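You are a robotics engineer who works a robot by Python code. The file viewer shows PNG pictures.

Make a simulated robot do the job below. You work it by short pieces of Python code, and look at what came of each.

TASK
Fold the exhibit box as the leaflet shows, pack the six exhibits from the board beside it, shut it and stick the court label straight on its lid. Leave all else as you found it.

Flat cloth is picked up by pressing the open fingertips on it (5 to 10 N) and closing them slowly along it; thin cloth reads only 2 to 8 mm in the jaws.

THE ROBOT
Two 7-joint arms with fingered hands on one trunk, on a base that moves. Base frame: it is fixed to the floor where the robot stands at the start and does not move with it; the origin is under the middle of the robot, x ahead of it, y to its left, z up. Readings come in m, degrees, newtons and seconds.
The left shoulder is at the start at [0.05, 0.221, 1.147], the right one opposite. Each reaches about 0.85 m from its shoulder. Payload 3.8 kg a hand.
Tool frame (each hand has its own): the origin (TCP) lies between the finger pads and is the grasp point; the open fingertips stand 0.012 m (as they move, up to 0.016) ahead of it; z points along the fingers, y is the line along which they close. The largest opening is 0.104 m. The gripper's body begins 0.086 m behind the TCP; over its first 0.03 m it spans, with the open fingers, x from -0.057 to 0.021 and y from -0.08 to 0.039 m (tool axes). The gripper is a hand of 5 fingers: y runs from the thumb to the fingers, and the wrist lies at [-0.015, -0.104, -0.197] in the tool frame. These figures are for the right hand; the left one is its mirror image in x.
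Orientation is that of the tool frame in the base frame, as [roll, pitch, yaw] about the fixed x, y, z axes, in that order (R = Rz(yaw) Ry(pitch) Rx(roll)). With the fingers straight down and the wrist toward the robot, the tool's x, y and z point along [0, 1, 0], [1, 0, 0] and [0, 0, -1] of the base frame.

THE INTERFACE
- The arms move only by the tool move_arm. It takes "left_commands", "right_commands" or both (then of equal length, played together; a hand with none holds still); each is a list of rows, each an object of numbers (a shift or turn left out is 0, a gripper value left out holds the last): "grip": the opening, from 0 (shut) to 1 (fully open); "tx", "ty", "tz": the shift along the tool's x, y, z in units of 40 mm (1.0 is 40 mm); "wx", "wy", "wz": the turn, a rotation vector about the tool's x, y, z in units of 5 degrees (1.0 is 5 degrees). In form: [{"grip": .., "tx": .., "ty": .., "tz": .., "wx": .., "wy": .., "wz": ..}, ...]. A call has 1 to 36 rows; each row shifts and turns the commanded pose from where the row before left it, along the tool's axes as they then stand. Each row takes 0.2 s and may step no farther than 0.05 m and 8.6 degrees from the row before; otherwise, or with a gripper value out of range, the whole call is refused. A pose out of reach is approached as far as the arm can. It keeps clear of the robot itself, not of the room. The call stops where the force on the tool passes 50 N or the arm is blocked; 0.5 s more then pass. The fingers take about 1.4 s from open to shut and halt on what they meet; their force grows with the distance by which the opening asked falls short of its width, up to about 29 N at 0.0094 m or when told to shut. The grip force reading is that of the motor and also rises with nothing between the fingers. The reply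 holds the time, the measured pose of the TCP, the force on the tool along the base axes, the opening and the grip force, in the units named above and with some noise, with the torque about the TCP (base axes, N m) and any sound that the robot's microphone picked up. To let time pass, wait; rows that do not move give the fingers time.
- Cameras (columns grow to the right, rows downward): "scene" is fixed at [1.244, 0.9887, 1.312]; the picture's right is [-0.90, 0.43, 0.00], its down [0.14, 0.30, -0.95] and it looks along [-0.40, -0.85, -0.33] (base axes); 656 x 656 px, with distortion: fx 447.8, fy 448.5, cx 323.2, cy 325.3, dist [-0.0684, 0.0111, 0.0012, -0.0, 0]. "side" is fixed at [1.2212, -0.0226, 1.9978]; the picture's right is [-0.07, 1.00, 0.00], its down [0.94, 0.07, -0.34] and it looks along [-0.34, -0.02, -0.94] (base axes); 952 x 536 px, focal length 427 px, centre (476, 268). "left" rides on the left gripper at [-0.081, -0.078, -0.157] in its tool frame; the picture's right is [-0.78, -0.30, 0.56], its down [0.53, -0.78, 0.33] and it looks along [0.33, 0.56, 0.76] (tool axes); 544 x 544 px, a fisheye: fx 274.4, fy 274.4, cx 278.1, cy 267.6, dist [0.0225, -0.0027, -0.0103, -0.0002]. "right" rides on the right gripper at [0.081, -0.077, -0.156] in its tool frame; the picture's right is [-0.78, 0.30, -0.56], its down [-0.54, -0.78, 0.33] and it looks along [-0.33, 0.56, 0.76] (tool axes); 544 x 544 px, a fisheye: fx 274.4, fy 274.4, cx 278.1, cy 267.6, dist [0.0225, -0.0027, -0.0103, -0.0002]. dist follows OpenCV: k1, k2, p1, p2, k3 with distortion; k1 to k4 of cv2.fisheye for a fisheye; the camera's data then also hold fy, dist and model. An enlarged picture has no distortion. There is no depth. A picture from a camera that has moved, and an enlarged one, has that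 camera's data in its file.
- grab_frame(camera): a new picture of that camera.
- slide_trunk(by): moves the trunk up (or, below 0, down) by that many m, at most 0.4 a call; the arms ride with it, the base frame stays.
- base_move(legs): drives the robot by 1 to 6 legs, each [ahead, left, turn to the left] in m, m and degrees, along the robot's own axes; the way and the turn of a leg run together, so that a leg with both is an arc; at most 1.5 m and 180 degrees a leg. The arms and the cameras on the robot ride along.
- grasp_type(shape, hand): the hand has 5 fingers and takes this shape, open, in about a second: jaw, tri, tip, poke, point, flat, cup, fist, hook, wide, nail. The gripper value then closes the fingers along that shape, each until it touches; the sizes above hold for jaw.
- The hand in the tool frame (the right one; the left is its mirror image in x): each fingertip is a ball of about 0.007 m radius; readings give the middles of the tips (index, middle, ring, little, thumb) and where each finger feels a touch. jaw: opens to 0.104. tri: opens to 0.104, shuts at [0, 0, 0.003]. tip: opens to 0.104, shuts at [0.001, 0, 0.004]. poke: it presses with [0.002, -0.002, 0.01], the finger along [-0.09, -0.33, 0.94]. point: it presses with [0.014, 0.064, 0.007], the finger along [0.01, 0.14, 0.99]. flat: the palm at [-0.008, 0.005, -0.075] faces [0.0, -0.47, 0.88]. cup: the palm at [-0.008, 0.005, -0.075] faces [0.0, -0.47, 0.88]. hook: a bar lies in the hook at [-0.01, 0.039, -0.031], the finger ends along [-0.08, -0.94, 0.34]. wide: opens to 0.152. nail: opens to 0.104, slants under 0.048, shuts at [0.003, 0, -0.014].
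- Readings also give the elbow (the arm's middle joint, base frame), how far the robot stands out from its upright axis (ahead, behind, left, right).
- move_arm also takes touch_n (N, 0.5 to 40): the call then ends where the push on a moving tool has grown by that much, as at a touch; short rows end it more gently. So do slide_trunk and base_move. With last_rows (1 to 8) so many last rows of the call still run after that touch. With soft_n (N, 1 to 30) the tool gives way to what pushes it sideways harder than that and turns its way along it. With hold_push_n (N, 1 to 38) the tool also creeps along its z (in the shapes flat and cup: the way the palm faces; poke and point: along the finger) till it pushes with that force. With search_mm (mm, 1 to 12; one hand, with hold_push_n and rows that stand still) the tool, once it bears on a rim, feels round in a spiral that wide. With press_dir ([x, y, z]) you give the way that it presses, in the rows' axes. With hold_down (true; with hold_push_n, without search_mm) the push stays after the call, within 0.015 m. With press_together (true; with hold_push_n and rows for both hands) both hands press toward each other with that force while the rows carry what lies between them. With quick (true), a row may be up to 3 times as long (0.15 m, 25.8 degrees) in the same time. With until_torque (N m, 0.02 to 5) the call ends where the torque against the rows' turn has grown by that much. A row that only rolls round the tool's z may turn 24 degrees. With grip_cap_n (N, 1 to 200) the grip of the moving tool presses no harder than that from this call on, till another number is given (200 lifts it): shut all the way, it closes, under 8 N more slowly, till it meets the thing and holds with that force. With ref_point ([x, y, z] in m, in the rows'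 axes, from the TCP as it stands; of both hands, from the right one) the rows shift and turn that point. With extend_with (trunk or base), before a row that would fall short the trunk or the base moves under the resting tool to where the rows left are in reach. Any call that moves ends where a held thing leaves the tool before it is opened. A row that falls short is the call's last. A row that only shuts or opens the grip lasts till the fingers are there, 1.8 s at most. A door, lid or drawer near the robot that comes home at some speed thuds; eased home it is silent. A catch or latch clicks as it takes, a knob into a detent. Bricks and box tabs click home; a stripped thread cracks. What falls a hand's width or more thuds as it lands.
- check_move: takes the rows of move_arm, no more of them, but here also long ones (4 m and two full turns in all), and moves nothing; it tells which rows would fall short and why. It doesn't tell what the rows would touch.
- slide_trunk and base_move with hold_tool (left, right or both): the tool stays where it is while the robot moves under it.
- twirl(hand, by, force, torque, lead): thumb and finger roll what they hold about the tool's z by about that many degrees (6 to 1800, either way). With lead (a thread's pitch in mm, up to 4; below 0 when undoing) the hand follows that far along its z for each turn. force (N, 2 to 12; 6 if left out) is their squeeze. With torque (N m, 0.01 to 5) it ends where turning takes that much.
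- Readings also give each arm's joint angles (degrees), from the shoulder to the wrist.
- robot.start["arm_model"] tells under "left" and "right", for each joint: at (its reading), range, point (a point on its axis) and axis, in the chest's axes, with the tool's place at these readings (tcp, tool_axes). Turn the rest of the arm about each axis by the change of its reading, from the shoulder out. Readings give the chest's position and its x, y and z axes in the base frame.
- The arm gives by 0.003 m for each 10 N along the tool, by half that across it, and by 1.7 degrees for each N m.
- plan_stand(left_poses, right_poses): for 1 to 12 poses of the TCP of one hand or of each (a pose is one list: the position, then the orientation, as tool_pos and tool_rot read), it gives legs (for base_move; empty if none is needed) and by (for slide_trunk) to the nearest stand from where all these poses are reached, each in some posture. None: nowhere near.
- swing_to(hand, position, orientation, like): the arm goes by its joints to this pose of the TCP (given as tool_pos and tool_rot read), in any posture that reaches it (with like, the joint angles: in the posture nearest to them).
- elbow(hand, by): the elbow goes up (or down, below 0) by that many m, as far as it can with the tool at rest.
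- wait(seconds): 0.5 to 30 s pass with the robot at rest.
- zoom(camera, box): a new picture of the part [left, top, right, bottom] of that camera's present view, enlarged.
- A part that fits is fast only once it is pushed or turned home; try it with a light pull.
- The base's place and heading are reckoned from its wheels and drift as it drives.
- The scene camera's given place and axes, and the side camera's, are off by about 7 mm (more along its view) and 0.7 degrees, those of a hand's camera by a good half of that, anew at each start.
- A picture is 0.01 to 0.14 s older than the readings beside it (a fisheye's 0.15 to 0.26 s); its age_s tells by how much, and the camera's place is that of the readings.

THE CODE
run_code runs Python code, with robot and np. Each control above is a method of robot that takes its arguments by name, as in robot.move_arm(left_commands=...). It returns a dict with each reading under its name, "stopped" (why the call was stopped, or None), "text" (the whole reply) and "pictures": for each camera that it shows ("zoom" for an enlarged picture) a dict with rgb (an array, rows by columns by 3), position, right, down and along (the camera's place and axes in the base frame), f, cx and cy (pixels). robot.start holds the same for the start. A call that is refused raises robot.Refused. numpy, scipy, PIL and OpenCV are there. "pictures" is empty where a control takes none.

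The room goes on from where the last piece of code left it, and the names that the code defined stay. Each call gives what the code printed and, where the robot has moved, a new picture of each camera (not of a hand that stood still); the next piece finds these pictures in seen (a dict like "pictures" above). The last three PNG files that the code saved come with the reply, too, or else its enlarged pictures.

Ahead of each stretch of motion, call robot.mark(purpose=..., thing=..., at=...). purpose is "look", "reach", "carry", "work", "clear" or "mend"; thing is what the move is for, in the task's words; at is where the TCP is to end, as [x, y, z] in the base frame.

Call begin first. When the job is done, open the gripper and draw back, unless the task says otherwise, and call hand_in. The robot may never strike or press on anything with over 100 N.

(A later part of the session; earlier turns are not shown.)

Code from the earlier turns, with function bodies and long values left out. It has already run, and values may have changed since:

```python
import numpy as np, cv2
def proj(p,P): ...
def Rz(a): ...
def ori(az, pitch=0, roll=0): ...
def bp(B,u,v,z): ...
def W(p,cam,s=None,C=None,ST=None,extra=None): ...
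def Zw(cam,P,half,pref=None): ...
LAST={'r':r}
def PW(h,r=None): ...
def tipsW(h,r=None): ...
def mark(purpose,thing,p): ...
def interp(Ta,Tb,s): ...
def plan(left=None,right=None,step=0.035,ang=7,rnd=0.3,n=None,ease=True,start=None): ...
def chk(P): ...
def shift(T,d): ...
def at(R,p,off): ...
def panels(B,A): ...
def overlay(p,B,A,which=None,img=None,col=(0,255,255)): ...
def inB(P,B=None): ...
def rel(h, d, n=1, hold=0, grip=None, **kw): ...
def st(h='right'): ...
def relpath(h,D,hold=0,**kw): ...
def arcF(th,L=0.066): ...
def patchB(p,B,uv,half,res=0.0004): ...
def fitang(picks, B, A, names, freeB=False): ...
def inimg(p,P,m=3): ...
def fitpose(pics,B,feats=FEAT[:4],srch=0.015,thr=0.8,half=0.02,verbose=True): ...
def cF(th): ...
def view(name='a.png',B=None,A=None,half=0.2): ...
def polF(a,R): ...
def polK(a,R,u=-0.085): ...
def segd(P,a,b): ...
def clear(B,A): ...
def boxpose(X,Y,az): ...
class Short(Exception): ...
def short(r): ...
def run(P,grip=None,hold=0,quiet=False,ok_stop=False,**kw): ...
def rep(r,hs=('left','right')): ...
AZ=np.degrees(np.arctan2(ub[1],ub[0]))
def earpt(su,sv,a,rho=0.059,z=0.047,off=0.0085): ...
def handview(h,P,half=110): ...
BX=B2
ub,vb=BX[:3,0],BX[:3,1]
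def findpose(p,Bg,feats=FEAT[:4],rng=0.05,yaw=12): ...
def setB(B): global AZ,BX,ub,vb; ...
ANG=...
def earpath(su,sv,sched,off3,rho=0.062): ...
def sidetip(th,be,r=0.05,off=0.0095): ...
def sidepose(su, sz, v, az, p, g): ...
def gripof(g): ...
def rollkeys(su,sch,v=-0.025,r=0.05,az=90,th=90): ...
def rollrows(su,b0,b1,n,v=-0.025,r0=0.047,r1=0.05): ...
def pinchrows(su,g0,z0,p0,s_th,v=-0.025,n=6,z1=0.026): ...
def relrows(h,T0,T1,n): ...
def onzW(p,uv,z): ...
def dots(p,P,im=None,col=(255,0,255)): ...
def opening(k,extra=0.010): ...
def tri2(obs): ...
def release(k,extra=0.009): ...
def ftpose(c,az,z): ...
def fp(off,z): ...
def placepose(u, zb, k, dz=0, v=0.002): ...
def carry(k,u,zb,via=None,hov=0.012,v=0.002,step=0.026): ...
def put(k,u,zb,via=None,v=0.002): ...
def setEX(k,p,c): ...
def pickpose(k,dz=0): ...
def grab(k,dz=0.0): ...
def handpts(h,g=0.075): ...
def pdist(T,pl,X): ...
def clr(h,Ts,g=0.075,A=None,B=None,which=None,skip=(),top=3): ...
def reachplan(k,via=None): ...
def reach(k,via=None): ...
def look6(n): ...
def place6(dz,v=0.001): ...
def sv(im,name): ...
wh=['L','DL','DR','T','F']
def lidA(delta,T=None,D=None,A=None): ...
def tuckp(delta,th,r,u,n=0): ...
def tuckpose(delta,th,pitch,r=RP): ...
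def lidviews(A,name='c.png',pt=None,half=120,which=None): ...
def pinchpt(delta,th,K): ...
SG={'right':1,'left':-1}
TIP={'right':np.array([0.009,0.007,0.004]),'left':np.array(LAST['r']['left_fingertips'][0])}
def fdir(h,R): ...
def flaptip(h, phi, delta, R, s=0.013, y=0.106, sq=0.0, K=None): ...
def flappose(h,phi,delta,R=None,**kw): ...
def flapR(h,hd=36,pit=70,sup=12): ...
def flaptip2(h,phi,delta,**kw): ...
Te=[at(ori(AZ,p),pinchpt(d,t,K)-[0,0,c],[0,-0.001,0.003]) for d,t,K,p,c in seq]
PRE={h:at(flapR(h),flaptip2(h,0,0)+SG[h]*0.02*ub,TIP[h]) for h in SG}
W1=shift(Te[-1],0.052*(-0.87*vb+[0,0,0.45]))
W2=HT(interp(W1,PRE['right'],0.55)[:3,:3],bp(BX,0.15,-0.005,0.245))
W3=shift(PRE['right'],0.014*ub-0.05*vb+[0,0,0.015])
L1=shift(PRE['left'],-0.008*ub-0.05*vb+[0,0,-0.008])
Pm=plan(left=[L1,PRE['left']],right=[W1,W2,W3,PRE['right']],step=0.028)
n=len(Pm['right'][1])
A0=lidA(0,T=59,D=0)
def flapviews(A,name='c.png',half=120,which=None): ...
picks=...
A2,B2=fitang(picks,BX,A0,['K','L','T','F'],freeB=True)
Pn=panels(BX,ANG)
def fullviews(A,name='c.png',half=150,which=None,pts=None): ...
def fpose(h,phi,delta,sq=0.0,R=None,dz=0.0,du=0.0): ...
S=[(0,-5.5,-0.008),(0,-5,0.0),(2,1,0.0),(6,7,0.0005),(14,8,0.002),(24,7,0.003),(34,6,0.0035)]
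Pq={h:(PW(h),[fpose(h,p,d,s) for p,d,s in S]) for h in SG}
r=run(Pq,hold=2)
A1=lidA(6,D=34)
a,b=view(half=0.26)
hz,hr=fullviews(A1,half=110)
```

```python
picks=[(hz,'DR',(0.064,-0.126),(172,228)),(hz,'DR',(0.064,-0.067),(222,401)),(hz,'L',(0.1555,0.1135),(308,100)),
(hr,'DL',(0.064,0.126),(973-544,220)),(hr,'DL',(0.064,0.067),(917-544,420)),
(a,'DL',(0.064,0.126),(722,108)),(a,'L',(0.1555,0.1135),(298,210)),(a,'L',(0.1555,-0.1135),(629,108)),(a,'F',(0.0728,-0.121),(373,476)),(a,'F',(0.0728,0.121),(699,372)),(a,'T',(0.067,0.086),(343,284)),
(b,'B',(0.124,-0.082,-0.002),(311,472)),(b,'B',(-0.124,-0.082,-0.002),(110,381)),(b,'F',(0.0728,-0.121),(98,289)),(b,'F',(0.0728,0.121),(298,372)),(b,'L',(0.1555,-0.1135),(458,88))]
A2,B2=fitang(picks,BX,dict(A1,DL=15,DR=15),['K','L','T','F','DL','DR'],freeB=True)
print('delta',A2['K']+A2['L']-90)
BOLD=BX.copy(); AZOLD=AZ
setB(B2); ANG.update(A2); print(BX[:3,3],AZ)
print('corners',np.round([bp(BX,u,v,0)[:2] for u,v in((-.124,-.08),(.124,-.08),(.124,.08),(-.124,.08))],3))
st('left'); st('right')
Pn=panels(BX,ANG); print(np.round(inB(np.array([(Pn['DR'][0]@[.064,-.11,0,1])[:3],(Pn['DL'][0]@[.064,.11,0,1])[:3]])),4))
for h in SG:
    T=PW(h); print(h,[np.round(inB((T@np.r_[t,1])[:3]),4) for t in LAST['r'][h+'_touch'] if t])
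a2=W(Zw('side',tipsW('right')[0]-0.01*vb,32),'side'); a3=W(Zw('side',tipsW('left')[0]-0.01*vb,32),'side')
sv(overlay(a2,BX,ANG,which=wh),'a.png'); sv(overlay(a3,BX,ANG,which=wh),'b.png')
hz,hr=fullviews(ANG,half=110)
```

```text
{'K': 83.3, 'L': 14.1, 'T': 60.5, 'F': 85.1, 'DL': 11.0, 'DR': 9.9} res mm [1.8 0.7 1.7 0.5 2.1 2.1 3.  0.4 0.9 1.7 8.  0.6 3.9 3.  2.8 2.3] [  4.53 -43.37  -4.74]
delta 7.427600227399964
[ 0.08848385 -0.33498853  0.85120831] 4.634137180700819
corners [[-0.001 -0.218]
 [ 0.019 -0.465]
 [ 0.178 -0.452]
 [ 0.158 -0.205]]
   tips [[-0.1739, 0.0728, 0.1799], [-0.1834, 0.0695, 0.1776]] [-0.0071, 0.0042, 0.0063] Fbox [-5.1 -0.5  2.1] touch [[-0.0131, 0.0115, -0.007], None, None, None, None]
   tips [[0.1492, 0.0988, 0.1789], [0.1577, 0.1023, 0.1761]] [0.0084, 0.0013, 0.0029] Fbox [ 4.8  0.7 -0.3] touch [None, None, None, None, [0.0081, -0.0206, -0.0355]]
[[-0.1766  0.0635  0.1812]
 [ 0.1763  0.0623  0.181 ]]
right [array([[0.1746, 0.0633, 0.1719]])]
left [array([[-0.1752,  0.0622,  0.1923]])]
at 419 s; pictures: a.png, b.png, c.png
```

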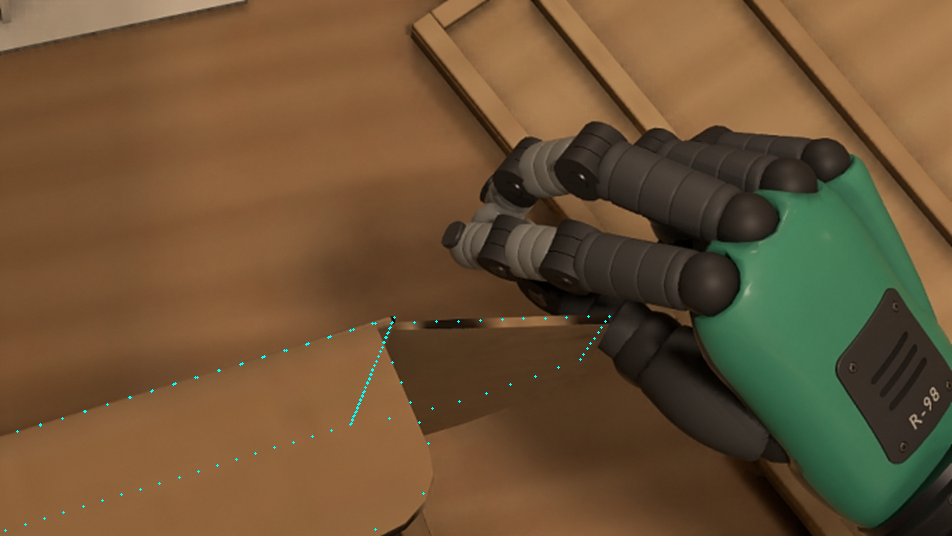

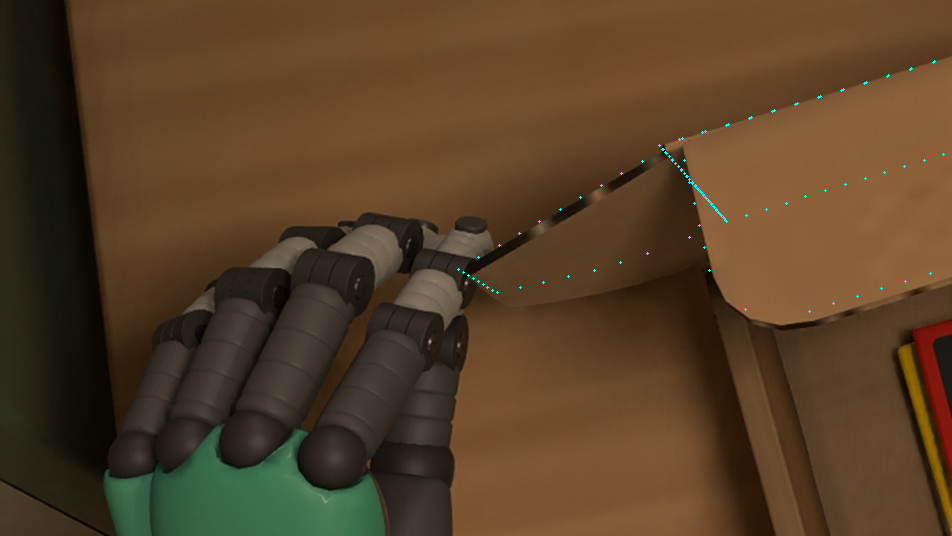

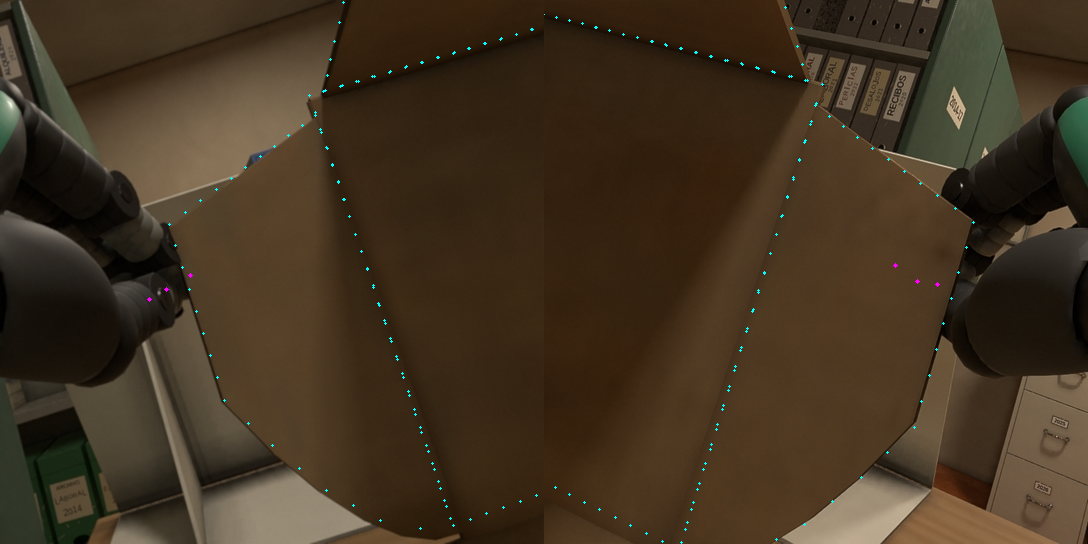

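```python
TIP['right']=np.array([0.0100,0.0013,0.0036])
def flapR(h,hd=31,pit=70,sup=12): return ori(AZ+SG[h]*hd,pit)@Rz(SG[h]*sup)
Q={h:at(flapR(h),bp(BX,SG[h]*0.1915,0.082,0.186),TIP[h]) for h in SG}
R1=shift(interp(PW('right'),Q['right'],0.45),0.004*vb+0.003*ub)
L1=shift(interp(PW('left'),Q['left'],0.45),-0.003*ub-0.002*vb)
Pm=plan(left=[L1,Q['left']],right=[R1,Q['right']],n=4,ease=False)
nm,Ph,Rr=handpts('left',0.015); X=np.array([Ph@T[:3,:3].T+T[:3,3] for T in Pm['left'][1]])
print('shelf',np.round((np.hypot(np.maximum(0.135-X[...,0],0),np.maximum(-X[...,1],0))-Rr).min(),3))
mark('mend','dust flaps of the exhibit box',Q['right'])
r=run(Pm); st('right'); st('left')
A1=lidA(0,D=6)
a,b=view(half=0.26)
sv(overlay(a,BX,A1,which=wh+['K']),'a.png'); sv(overlay(b,BX,A1,which=wh+['K']),'b.png')
hz,hr=flapviews(A1,half=130)
```

```text
shelf 0.047
t 420.2 stopped:  {}
  left [ 0.1509 -0.1319  1.0335] az,roll,pitch [-22.7 -11.3  69.4] F [-0.1  0.   0. ] gap 0.0 gf 29.2 q [ -5.  27.  18. 122. 106. -21. -54.]
  right [ 0.1878 -0.5291  1.0333] az,roll,pitch [31.2 11.3 69.4] F [ 0.1 -0.5 -0.1] gap 0.0 gf 17.9 q [  8.  41. -15. 125. -41.  -9.  92.]
   tips [[0.1928, 0.0825, 0.1839], [0.2011, 0.0836, 0.1815]] [0.0084, 0.0013, 0.0029] Fbox [ 0.5  0.  -0.1] touch None
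   tips [[-0.1881, 0.0821, 0.1854], [-0.1976, 0.079, 0.1832]] [-0.0071, 0.0042, 0.0063] Fbox [-0.  -0.1  0. ] touch None
at 420 s; pictures: scene, right, left, side, a.png, b.png, c.png
```

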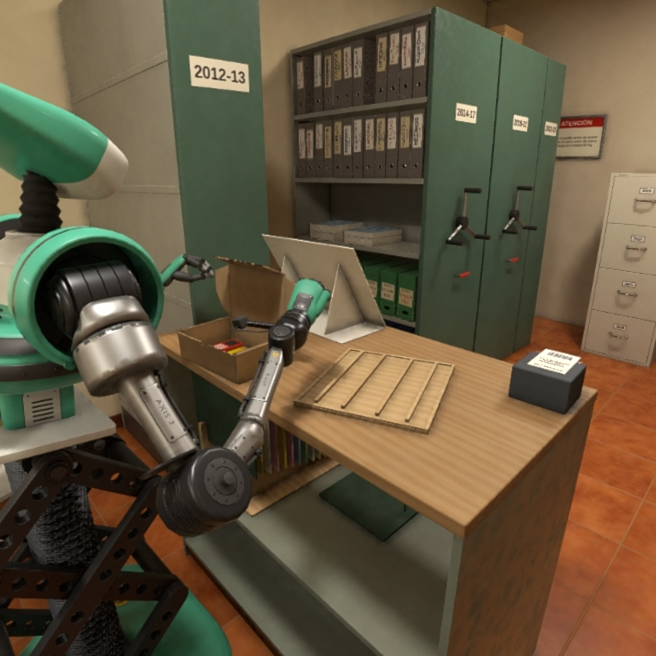

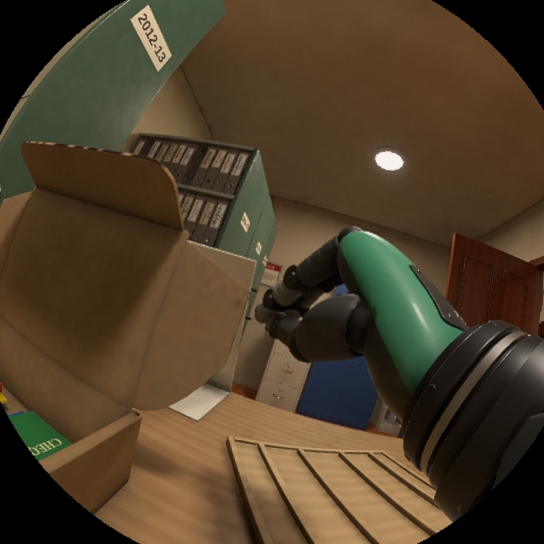

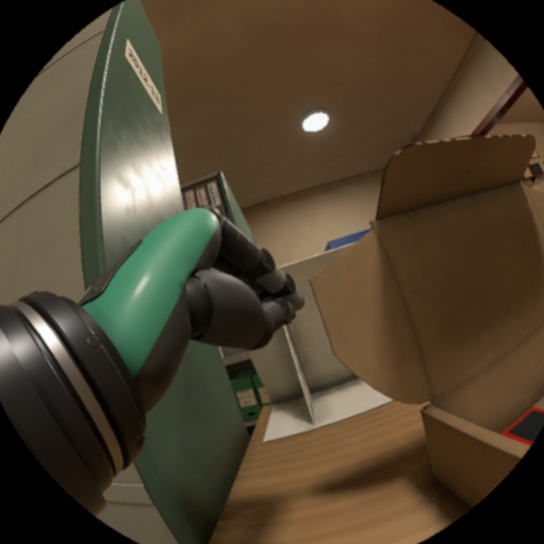

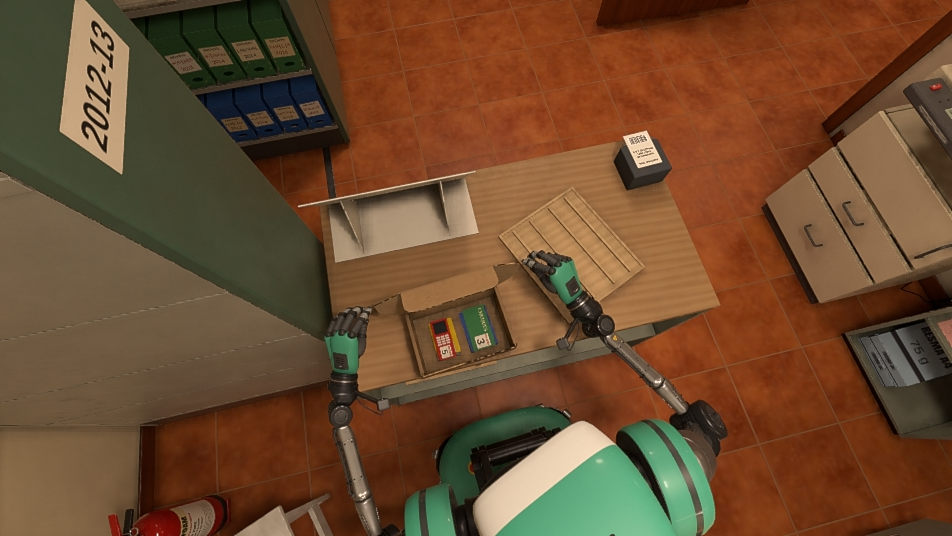

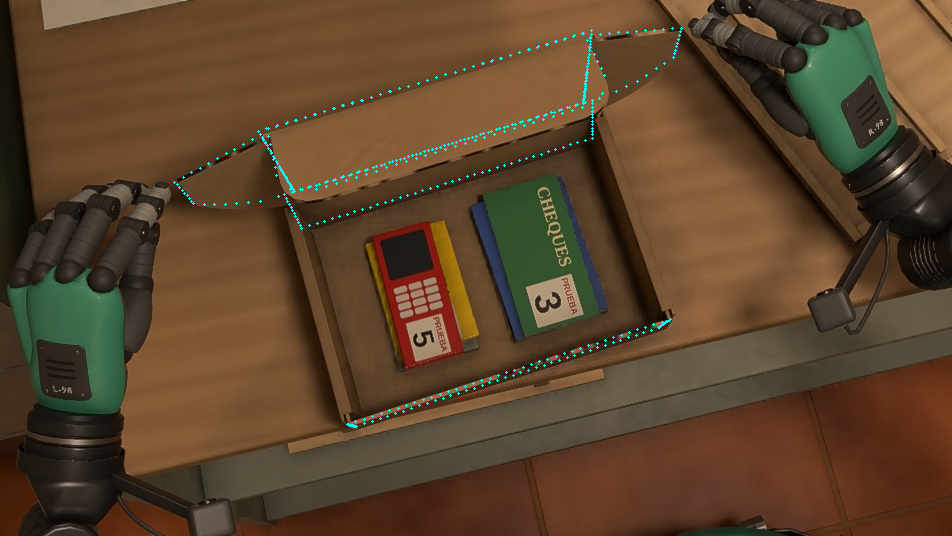

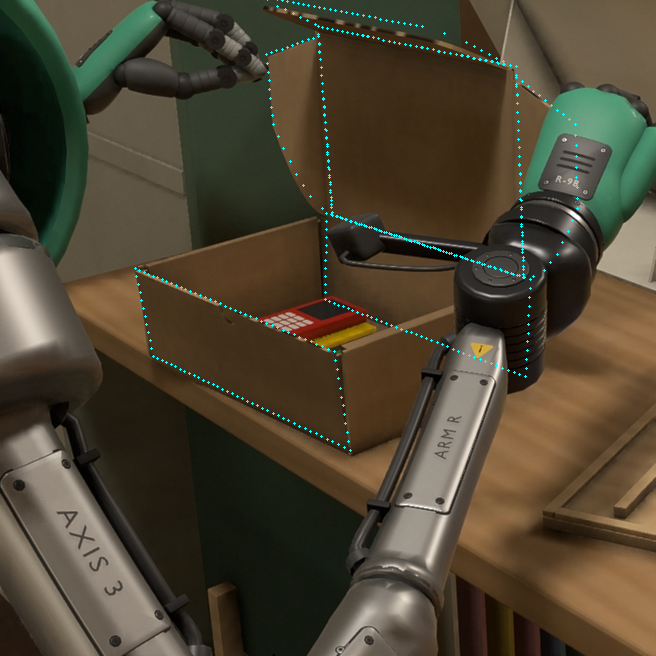

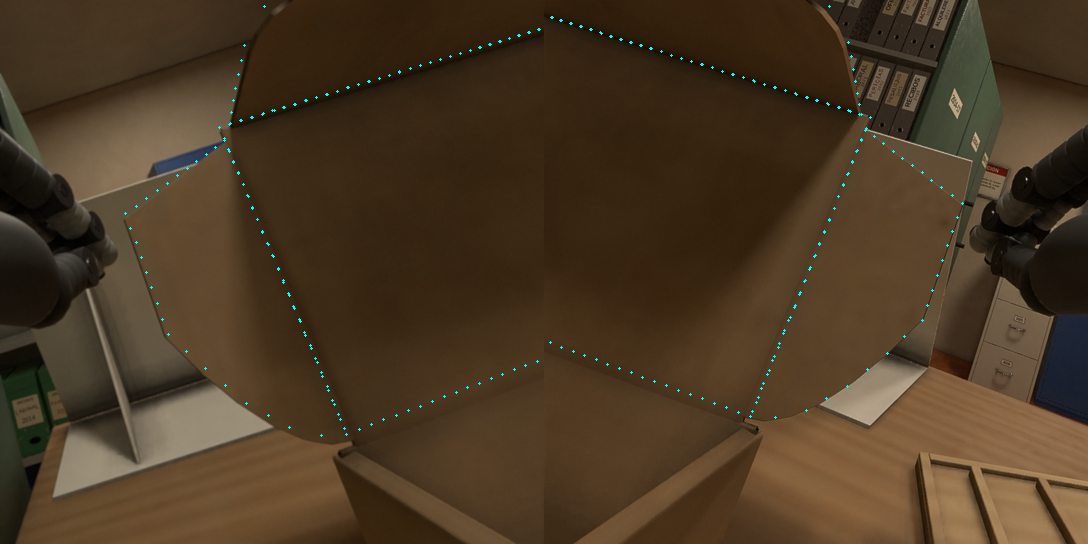

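```python
a2=W(Zw('side',tipsW('right')[0]-0.025*ub,30),'side'); a3=W(Zw('side',tipsW('left')[0]+0.025*ub,30),'side')
def crop2(p,q,ims,name): 
    sv(np.hstack([im[:,176:776] for im in ims]),name)
sv(np.hstack([dots(a3,tipsW('left')[[0]],overlay(a3,BX,A1,which=wh))[:,176:776],dots(a2,tipsW('right')[[0]],overlay(a2,BX,A1,which=wh))[:,176:776]]),'a.png')
sv(np.hstack([a3['rgb'][:,176:776],a2['rgb'][:,176:776]]),'b.png')
out=[handview(h,tipsW(h)[0]-SG[h]*0.008*ub,48) for h in ('left','right')]; hz,hr=out
sv(np.hstack([dots(p,tipsW(h)[[0]],overlay(p,BX,A1,which=wh)) for p,h in zip(out,('left','right'))]),'c.png')
print(proj(a3,tipsW('left')[[0]]),proj(a2,tipsW('right')[[0]]),a2['f'],proj(hz,tipsW('left')[[0]]),proj(hr,tipsW('right')[[0]]),hz['f'])
```

```text
[[387.21279118 298.34026414]] [[566.19093967 243.55933772]] 3798.5 [[207.48606244 283.93827899]] [[340.83545597 278.70241097]] 1481.1
at 420 s; pictures: a.png, b.png, c.png
```

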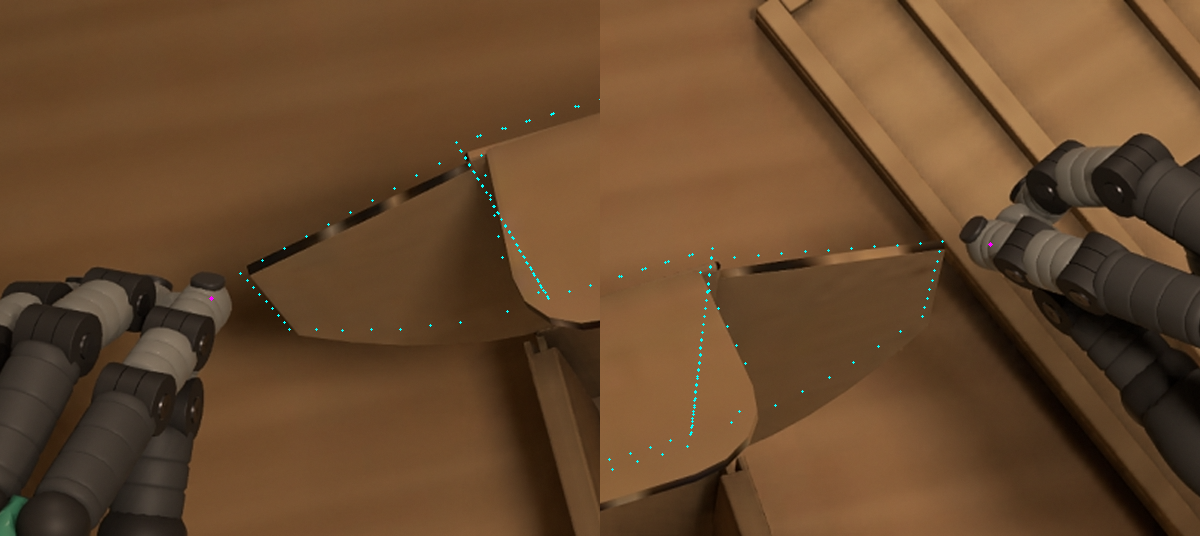

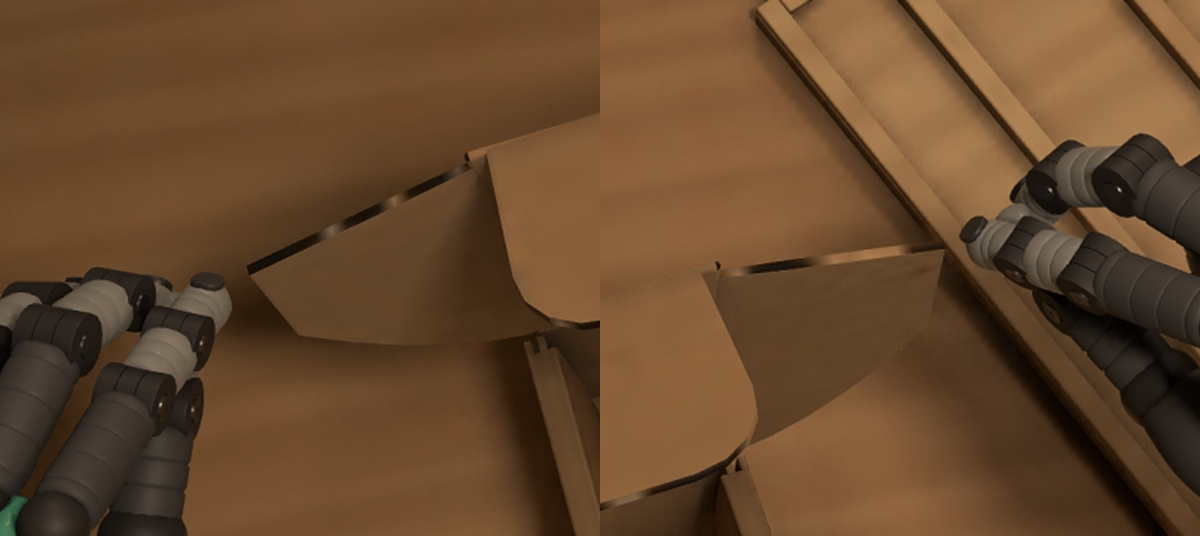

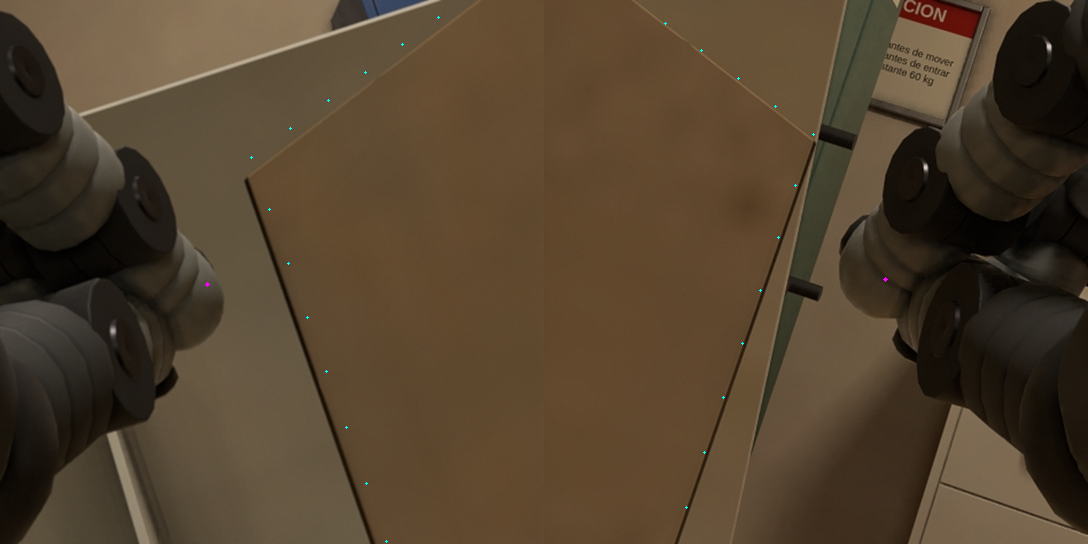

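```python
OFF={}
for h,(ps,ph,c1,c2,b1,b2) in {'left':(a3,hz,(248.5+176,270),(246,180),(209+176,303),(174,300)),'right':(a2,hr,(944-424,246),(815-544,142),(988-424,245),(890-544,268))}.items():
    C,rc=tri2([(ps,c1),(ph,c2)]); Bl,rb=tri2([(ps,b1),(ph,b2)]); kin=tipsW(h)[0]
    print(h,'corner',np.round(inB(C),4),rc,'ball',np.round(inB(Bl),4),rb,'kin',np.round(inB(kin),4),'corner-ball',np.round(inB(C)-inB(Bl),4))
    OFF[h]=(inB(C)-inB(Bl)+inB(kin))[0]
print(OFF)
# lid corners / hinge from the side view
for ps,uv,z in ((a3,(468+176,156),0.2295),(a2,(718-424,266),0.2295),(a3,(543+176,343),0.076),(a2,(741-424,463),0.076),(a3,(298+176,334),0.141)):
    print(np.round(inB(onzW(ps,uv,BX[2,3]+z)),4))
```

```text
left corner [[-0.177   0.0833  0.1966]] [1.5, 1.5] ball [[-0.1911  0.0818  0.1844]] [1.9, 1.9] kin [[-0.1881  0.0821  0.1854]] corner-ball [[0.014  0.0015 0.0123]]
right corner [[0.1776 0.081  0.1984]] [0.3, 0.3] ball [[0.1924 0.0819 0.1853]] [0.7, 0.7] kin [[0.1928 0.0825 0.1839]] corner-ball [[-0.0147 -0.001   0.0131]]
{'left': array([-0.17407388,  0.08362501,  0.19764237]), 'right': array([0.1780338 , 0.08149732, 0.1970344 ])}
[[-0.1115  0.0841  0.2295]]
[[0.1133 0.0834 0.2295]]
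[[-0.1181  0.0755  0.076 ]]
[[0.1244 0.0749 0.076 ]]
[[-0.1753  0.0797  0.141 ]]
at 420 s; pictures: none, as the robot has not moved
```

```python
setB(shift(BX,-0.004*vb)); ANG.update(K=89,F=88,DL=1.5,DR=1.5); ANG.update(lidA(-3))
for h in SG: OFF[h]=OFF[h]+[0,0.004,0]
print('model edge',np.round(inB((panels(BX,ANG)['DL'][0]@[0.064,0.126,-0.0015,1])[:3]),4),OFF)
for h in SG: TIP[h]=np.array(LAST['r'][h+'_fingertips'][0])
YC=0.112; AN=20
def ball0(h,phi,delta,sq=0.0):
    L=panels(BX,lidA(delta))['L'][0]; sg=SG[h]; f=np.radians(phi); an=np.radians(AN)
    e=np.array([np.cos(f),-np.sin(f)]); n=np.array([np.sin(f),np.cos(f)])
    if phi<90-AN: p=0.064*e+0.003*n+0.007*np.array([np.cos(an),np.sin(an)])
    else: p=(0.064-0.007*np.radians(phi-90+AN))*e+0.010*n
    return (L@[YC,-sg*(0.1135+p[0]-sq),-p[1],1])[:3]
COR={}
for h in SG:
    want=bp(BX,OFF[h][0]+SG[h]*0.0066,OFF[h][1]-0.0006+0.004,0); d=want-ball0(h,1.5,-3); d[2]=0; COR[h]=d; print(h,np.round(BX[:3,:3].T@d,4))
def bpose(h,phi,delta,sq=0.0,R=None,dz=0.0):
    R=flapR(h) if R is None else R
    return at(R,ball0(h,phi,delta,sq)+COR[h]+[0,0,dz],TIP[h])
S=[(1.5,-3,-0.003,0),(1.5,-3,0.0005,0),(2.5,-1,0.0017,-0.0005),(4.5,3,0.0022,-0.001),(7,4,0.0032,-0.0012),(13,3,0.0038,-0.0012),(21,1.5,0.004,-0.0012),(29,0,0.004,-0.0012)]
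Pq={h:(PW(h),[bpose(h,p,d,s,dz=z) for p,d,s,z in S]) for h in SG}
print(np.round(inB(np.array([ball0('right',p,d,s)+COR['right'] for p,d,s,z in S])),4))
mark('work','dust flaps of the exhibit box',Pq['right'][1][-1])
r=run(Pq,hold=2); st('right'); st('left')
A1=lidA(0,D=29)
a,b=view(half=0.26)
sv(overlay(a,BX,A1,which=wh+['K']),'a.png')
def tipviews(A):
    a2=W(Zw('side',tipsW('right')[0]-0.025*ub,30),'side'); a3=W(Zw('side',tipsW('left')[0]+0.025*ub,30),'side')
    sv(np.hstack([overlay(a3,BX,A,which=wh)[:,176:776],overlay(a2,BX,A,which=wh)[:,176:776]]),'b.png'); return a3,a2
a3,a2=tipviews(A1)
hz,hr=fullviews(A1,half=110)
```

```text
model edge [[0.1775 0.0877 0.1998]] {'left': array([-0.17407388,  0.08762501,  0.19764237]), 'right': array([0.1780338 , 0.08549732, 0.1970344 ])}
right [ 0.0005 -0.002   0.    ]
left [0.0035 0.0002 0.    ]
[[0.1876 0.0889 0.1856]
 [0.1841 0.0889 0.1856]
 [0.1829 0.0839 0.1859]
 [0.1824 0.0738 0.1859]
 [0.1813 0.0691 0.1855]
 [0.1798 0.0644 0.1854]
 [0.1774 0.0587 0.1855]
 [0.174  0.0533 0.186 ]]
t 422.3 stopped:  {'left_mean force': [1.93, -6.09, -0.28], 'right_mean force': [-1.56, 5.87, -0.06], 'right_touch': [[0.0158, 0.0086, -0.0072], None, None, None, None]}
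  right [ 0.1527 -0.5133  1.0366] az,roll,pitch [31.2 11.4 69.4] F [ 0.5 -6.6 -0.5] gap 0.0 gf 18.1 q [  2.  41. -14. 132. -42. -12.  90.]
  left [ 0.121  -0.1506  1.0327] az,roll,pitch [-21.7 -11.4  69.9] F [-0.6  6.2 -0.2] gap 0.0 gf 29.0 q [-12.  25.  18. 130. 104. -18. -55.]
   tips [[0.1742, 0.0528, 0.1872], [0.1828, 0.0552, 0.1856]] [0.0084, 0.0013, 0.0029] Fbox [ 6.6 -0.1 -0.5] touch [[0.0158, 0.0086, -0.0072], None, None, None, None]
   tips [[-0.1729, 0.0531, 0.1855], [-0.1815, 0.0516, 0.1824]] [-0.0073, 0.0043, 0.0041] Fbox [-6.2 -0.1 -0.2] touch None
at 422 s; pictures: scene, right, left, side, a.png, b.png, c.png
```

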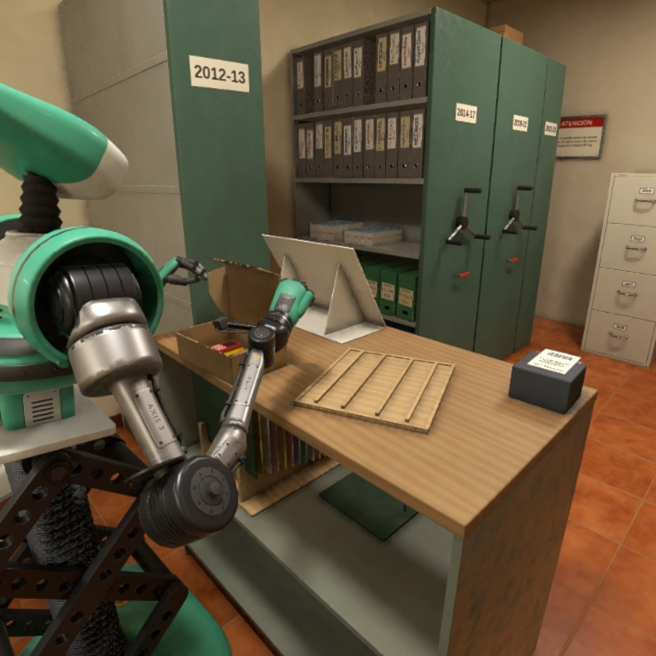

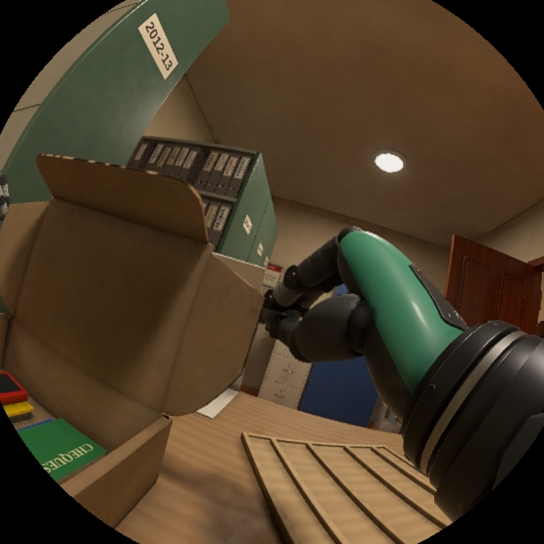

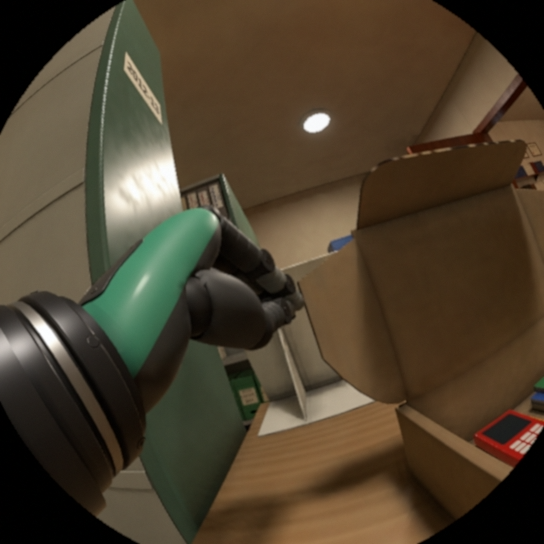

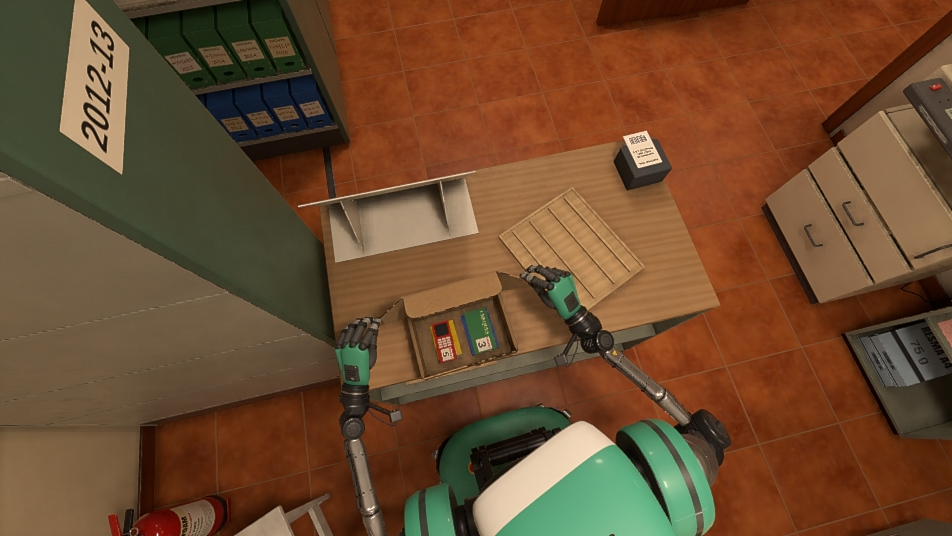

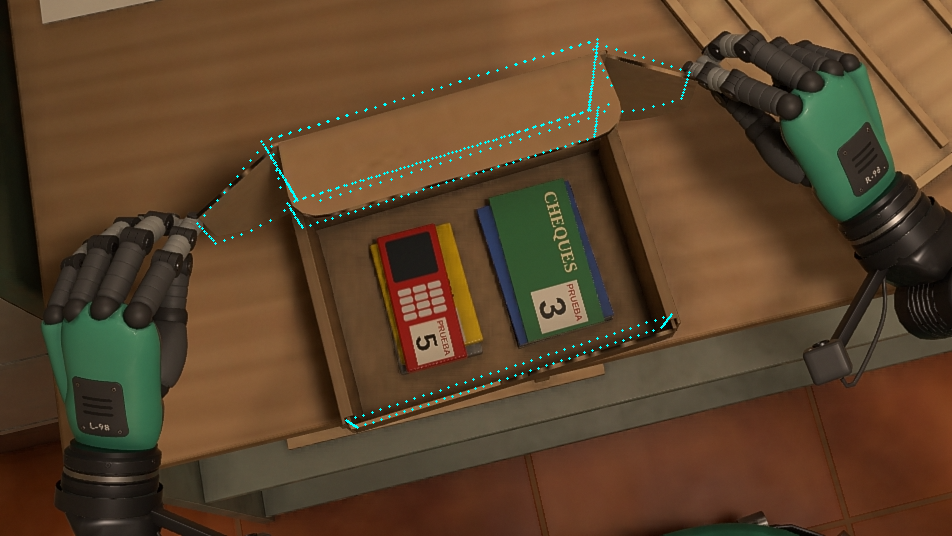

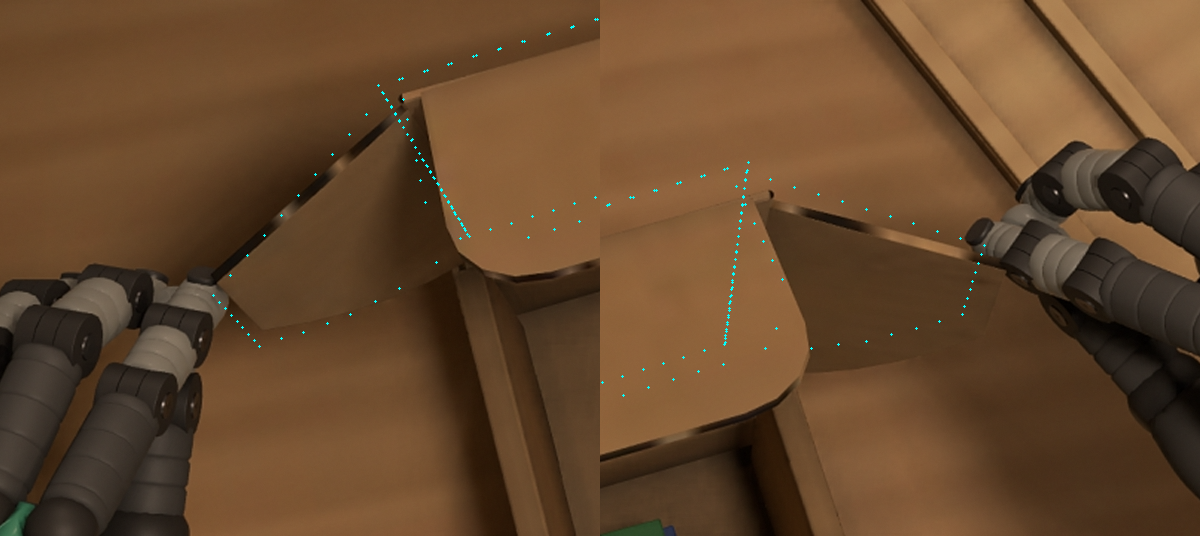

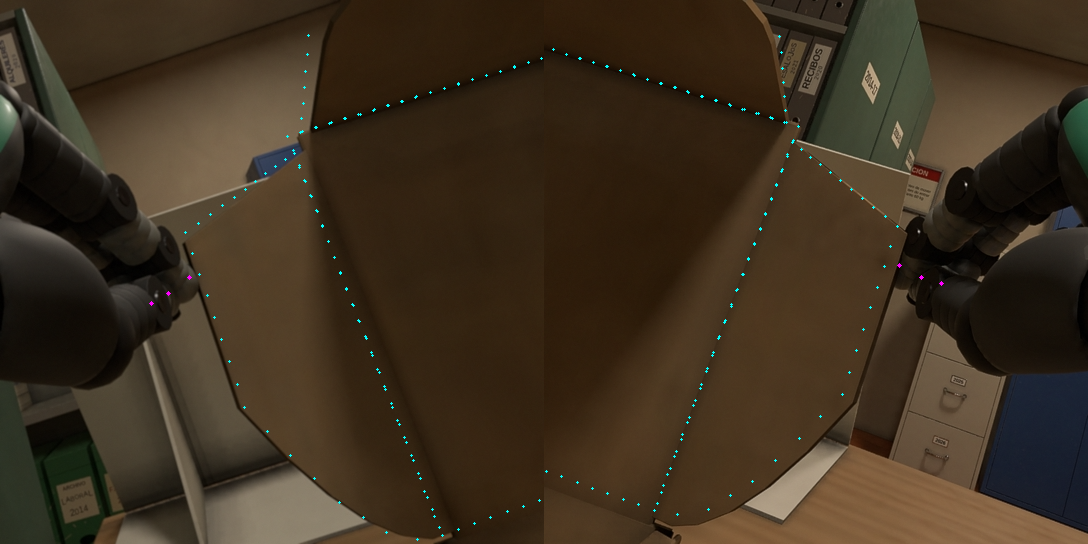

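```python
picks=[(hz,'DR',(0.064,-0.126),(184,243)),(hz,'DR',(0.064,-0.067),(238,406)),(hz,'L',(0.1555,0.1135),(299,136)),
(hr,'DL',(0.064,0.126),(907-544,231)),(hr,'DL',(0.064,0.067),(856-544,403)),
(a3,'DR',(0.064,-0.126,-0.0015),(213+176,281)),(a3,'L',(0.1555,0.1135,-0.0015),(401+176,98)),(a2,'L',(0.1555,-0.1135,-0.0015),(772-424,194)),(a3,'DR',(0.064,-0.067),(262+176,328)),
(a,'F',(0.0728,-0.121),(354,429)),(a,'F',(0.0728,0.121),(678,327)),(a,'T',(0.067,0.086),(322,216)),(hr,'K',(0.074,-0.121),(657-544,522))]
A2,B2=fitang(picks,BX,dict(A1,DL=27,DR=27),['L','T','DL','DR'],freeB=True)
print('delta',A2['K']+A2['L']-90)
setB(B2); ANG.update(A2); print(BX[:3,3],AZ)
st('left'); st('right')
Pn=panels(BX,ANG); CN={'left':(Pn['DR'][0]@[.064,-.113,-0.003,1])[:3],'right':(Pn['DL'][0]@[.064,.113,-0.003,1])[:3]}
for h in SG: print(h,'outer corner',np.round(inB(CN[h]),4),'ball-corner',np.round(inB(tipsW(h)[0])-inB(CN[h]),4))
T=PW('right'); print(np.round(inB((T@np.r_[LAST['r']['right_touch'][0],1])[:3]),4))
```

```text
{'L': 1.1, 'T': 63.2, 'DL': 24.1, 'DR': 20.5} res mm [3.  0.6 3.3 1.4 0.7 2.4 1.4 1.3 3.3 2.9 1.2 3.9 5.1] [ 1.97 -8.19 -0.89]
delta 0.11128538679693634
[ 0.07648847 -0.33793968  0.85120831] 3.744700918309829
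   tips [[-0.1758, 0.0586, 0.1855], [-0.1843, 0.0569, 0.1824]] [-0.0073, 0.0043, 0.0041] Fbox [-6.2 -0.2 -0.2] touch None
   tips [[0.1712, 0.0636, 0.1872], [0.1799, 0.0662, 0.1856]] [0.0084, 0.0013, 0.0029] Fbox [ 6.6  0.  -0.5] touch [[0.0158, 0.0086, -0.0072], None, None, None, None]
right outer corner [[0.1731 0.0576 0.1869]] ball-corner [[-0.0019  0.006   0.0003]]
left outer corner [[-0.1745  0.0614  0.187 ]] ball-corner [[-0.0013 -0.0028 -0.0014]]
[[0.1698 0.0551 0.1989]]
at 422 s; pictures: none, as the robot has not moved
```

```python
def cornerW(h,phi,delta,y=0.113):
    Pn=panels(BX,lidA(delta,D=phi)); return (Pn['DL' if h=='right' else 'DR'][0]@[.064,SG[h]*y,-0.003,1])[:3]
def boff(h,phi):
    if h=='left': return np.zeros(3)
    o=np.array([0.0014,0.0085]); f=np.radians(phi)
    if phi<=45: return np.zeros(3)
    e=np.array([np.cos(f),-np.sin(f)]); n=np.array([np.sin(f),np.cos(f)])
    p=-(0.005+0.007*np.radians(phi-45))*e+0.007*n-o
    return p[0]*ub+p[1]*vb
phs=[31,39,47,55,63,71,79,85,88]; des=[-1,-2,-2.5,-3,-3,-3,-3,-3,-3]
P0={h:PW(h) for h in SG}; ph0={'right':24.1,'left':20.5}
Pq={h:(P0[h],[shift(P0[h],cornerW(h,p,d)-cornerW(h,ph0[h],0.1)+boff(h,p)+SG[h]*ub*0.0008*i/8-[0,0,0.0004*min(i+1,3)]) for i,(p,d) in enumerate(zip(phs,des))]) for h in SG}
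for h in SG: print(np.round(inB(np.array([T[:3,3]+T[:3,:3]@TIP[h] for T in Pq[h][1]])),4))
chk(Pq)
mark('work','dust flaps of the exhibit box',Pq['right'][1][-1])
r=run(Pq,hold=2); st('right'); st('left')
A1=lidA(-3,D=88)
a,b=view(half=0.26)
sv(overlay(a,BX,A1,which=wh+['K']),'a.png')
a3,a2=tipviews(A1)
hz,hr=fullviews(A1,half=110)
```

```text
[[0.168  0.0588 0.1874]
 [0.1633 0.0532 0.1877]
 [0.1578 0.0475 0.1879]
 [0.1518 0.0431 0.1886]
 [0.1453 0.0386 0.1888]
 [0.1383 0.0352 0.189 ]
 [0.1311 0.0328 0.1892]
 [0.1256 0.0317 0.1893]
 [0.1229 0.0314 0.1893]]
[[-0.1703  0.0518  0.1848]
 [-0.1656  0.0463  0.1851]
 [-0.16    0.0405  0.1853]
 [-0.1534  0.0355  0.186 ]
 [-0.146   0.0306  0.1862]
 [-0.1381  0.0267  0.1864]
 [-0.1297  0.024   0.1866]
 [-0.1232  0.0227  0.1866]
 [-0.1199  0.0224  0.1867]]
right: every row is in reach
right fingertips at the last pose, as now bent (base frame): [[0.902, 0.021, 1.039], [0.889, 0.035, 1.037], [0.922, 0.094, 1.05], [0.918, 0.106, 1.048], [0.897, 0.03, 1.036]]
left: every row is in reach
left fingertips at the last pose, as now bent (base frame): [[0.985, -0.207, 1.039], [0.984, -0.222, 1.035], [0.984, -0.24, 1.033], [0.993, -0.259, 1.036], [0.989, -0.214, 1.036]]
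t 424.5 stopped:  {'left_mean force': [0.98, -1.76, -0.03], 'right_mean force': [-0.74, 1.62, -0.11]}
  right [ 0.1179 -0.4666  1.0377] az,roll,pitch [31.2 11.3 69.5] F [-1.1 -1.9  0.3] gap 0.0 gf 17.7 q [  2.  38. -23. 138. -45. -20.  84.]
  left [ 0.0863 -0.2067  1.0358] az,roll,pitch [-21.9 -11.5  69.8] F [ 0.3  0.7 -0.6] gap 0.0 gf 29.0 q [-21.  28.  12. 140.  91.  -7. -45.]
   tips [[0.1224, 0.032, 0.1883], [0.131, 0.0345, 0.1867]] [0.0084, 0.0013, 0.0029] Fbox [ 1.8 -1.2  0.3] touch None
   tips [[-0.122, 0.0203, 0.1886], [-0.1306, 0.0187, 0.1855]] [-0.0073, 0.0043, 0.0041] Fbox [-0.6  0.3 -0.6] touch None
at 425 s; pictures: scene, right, left, side, a.png, b.png, c.png
```

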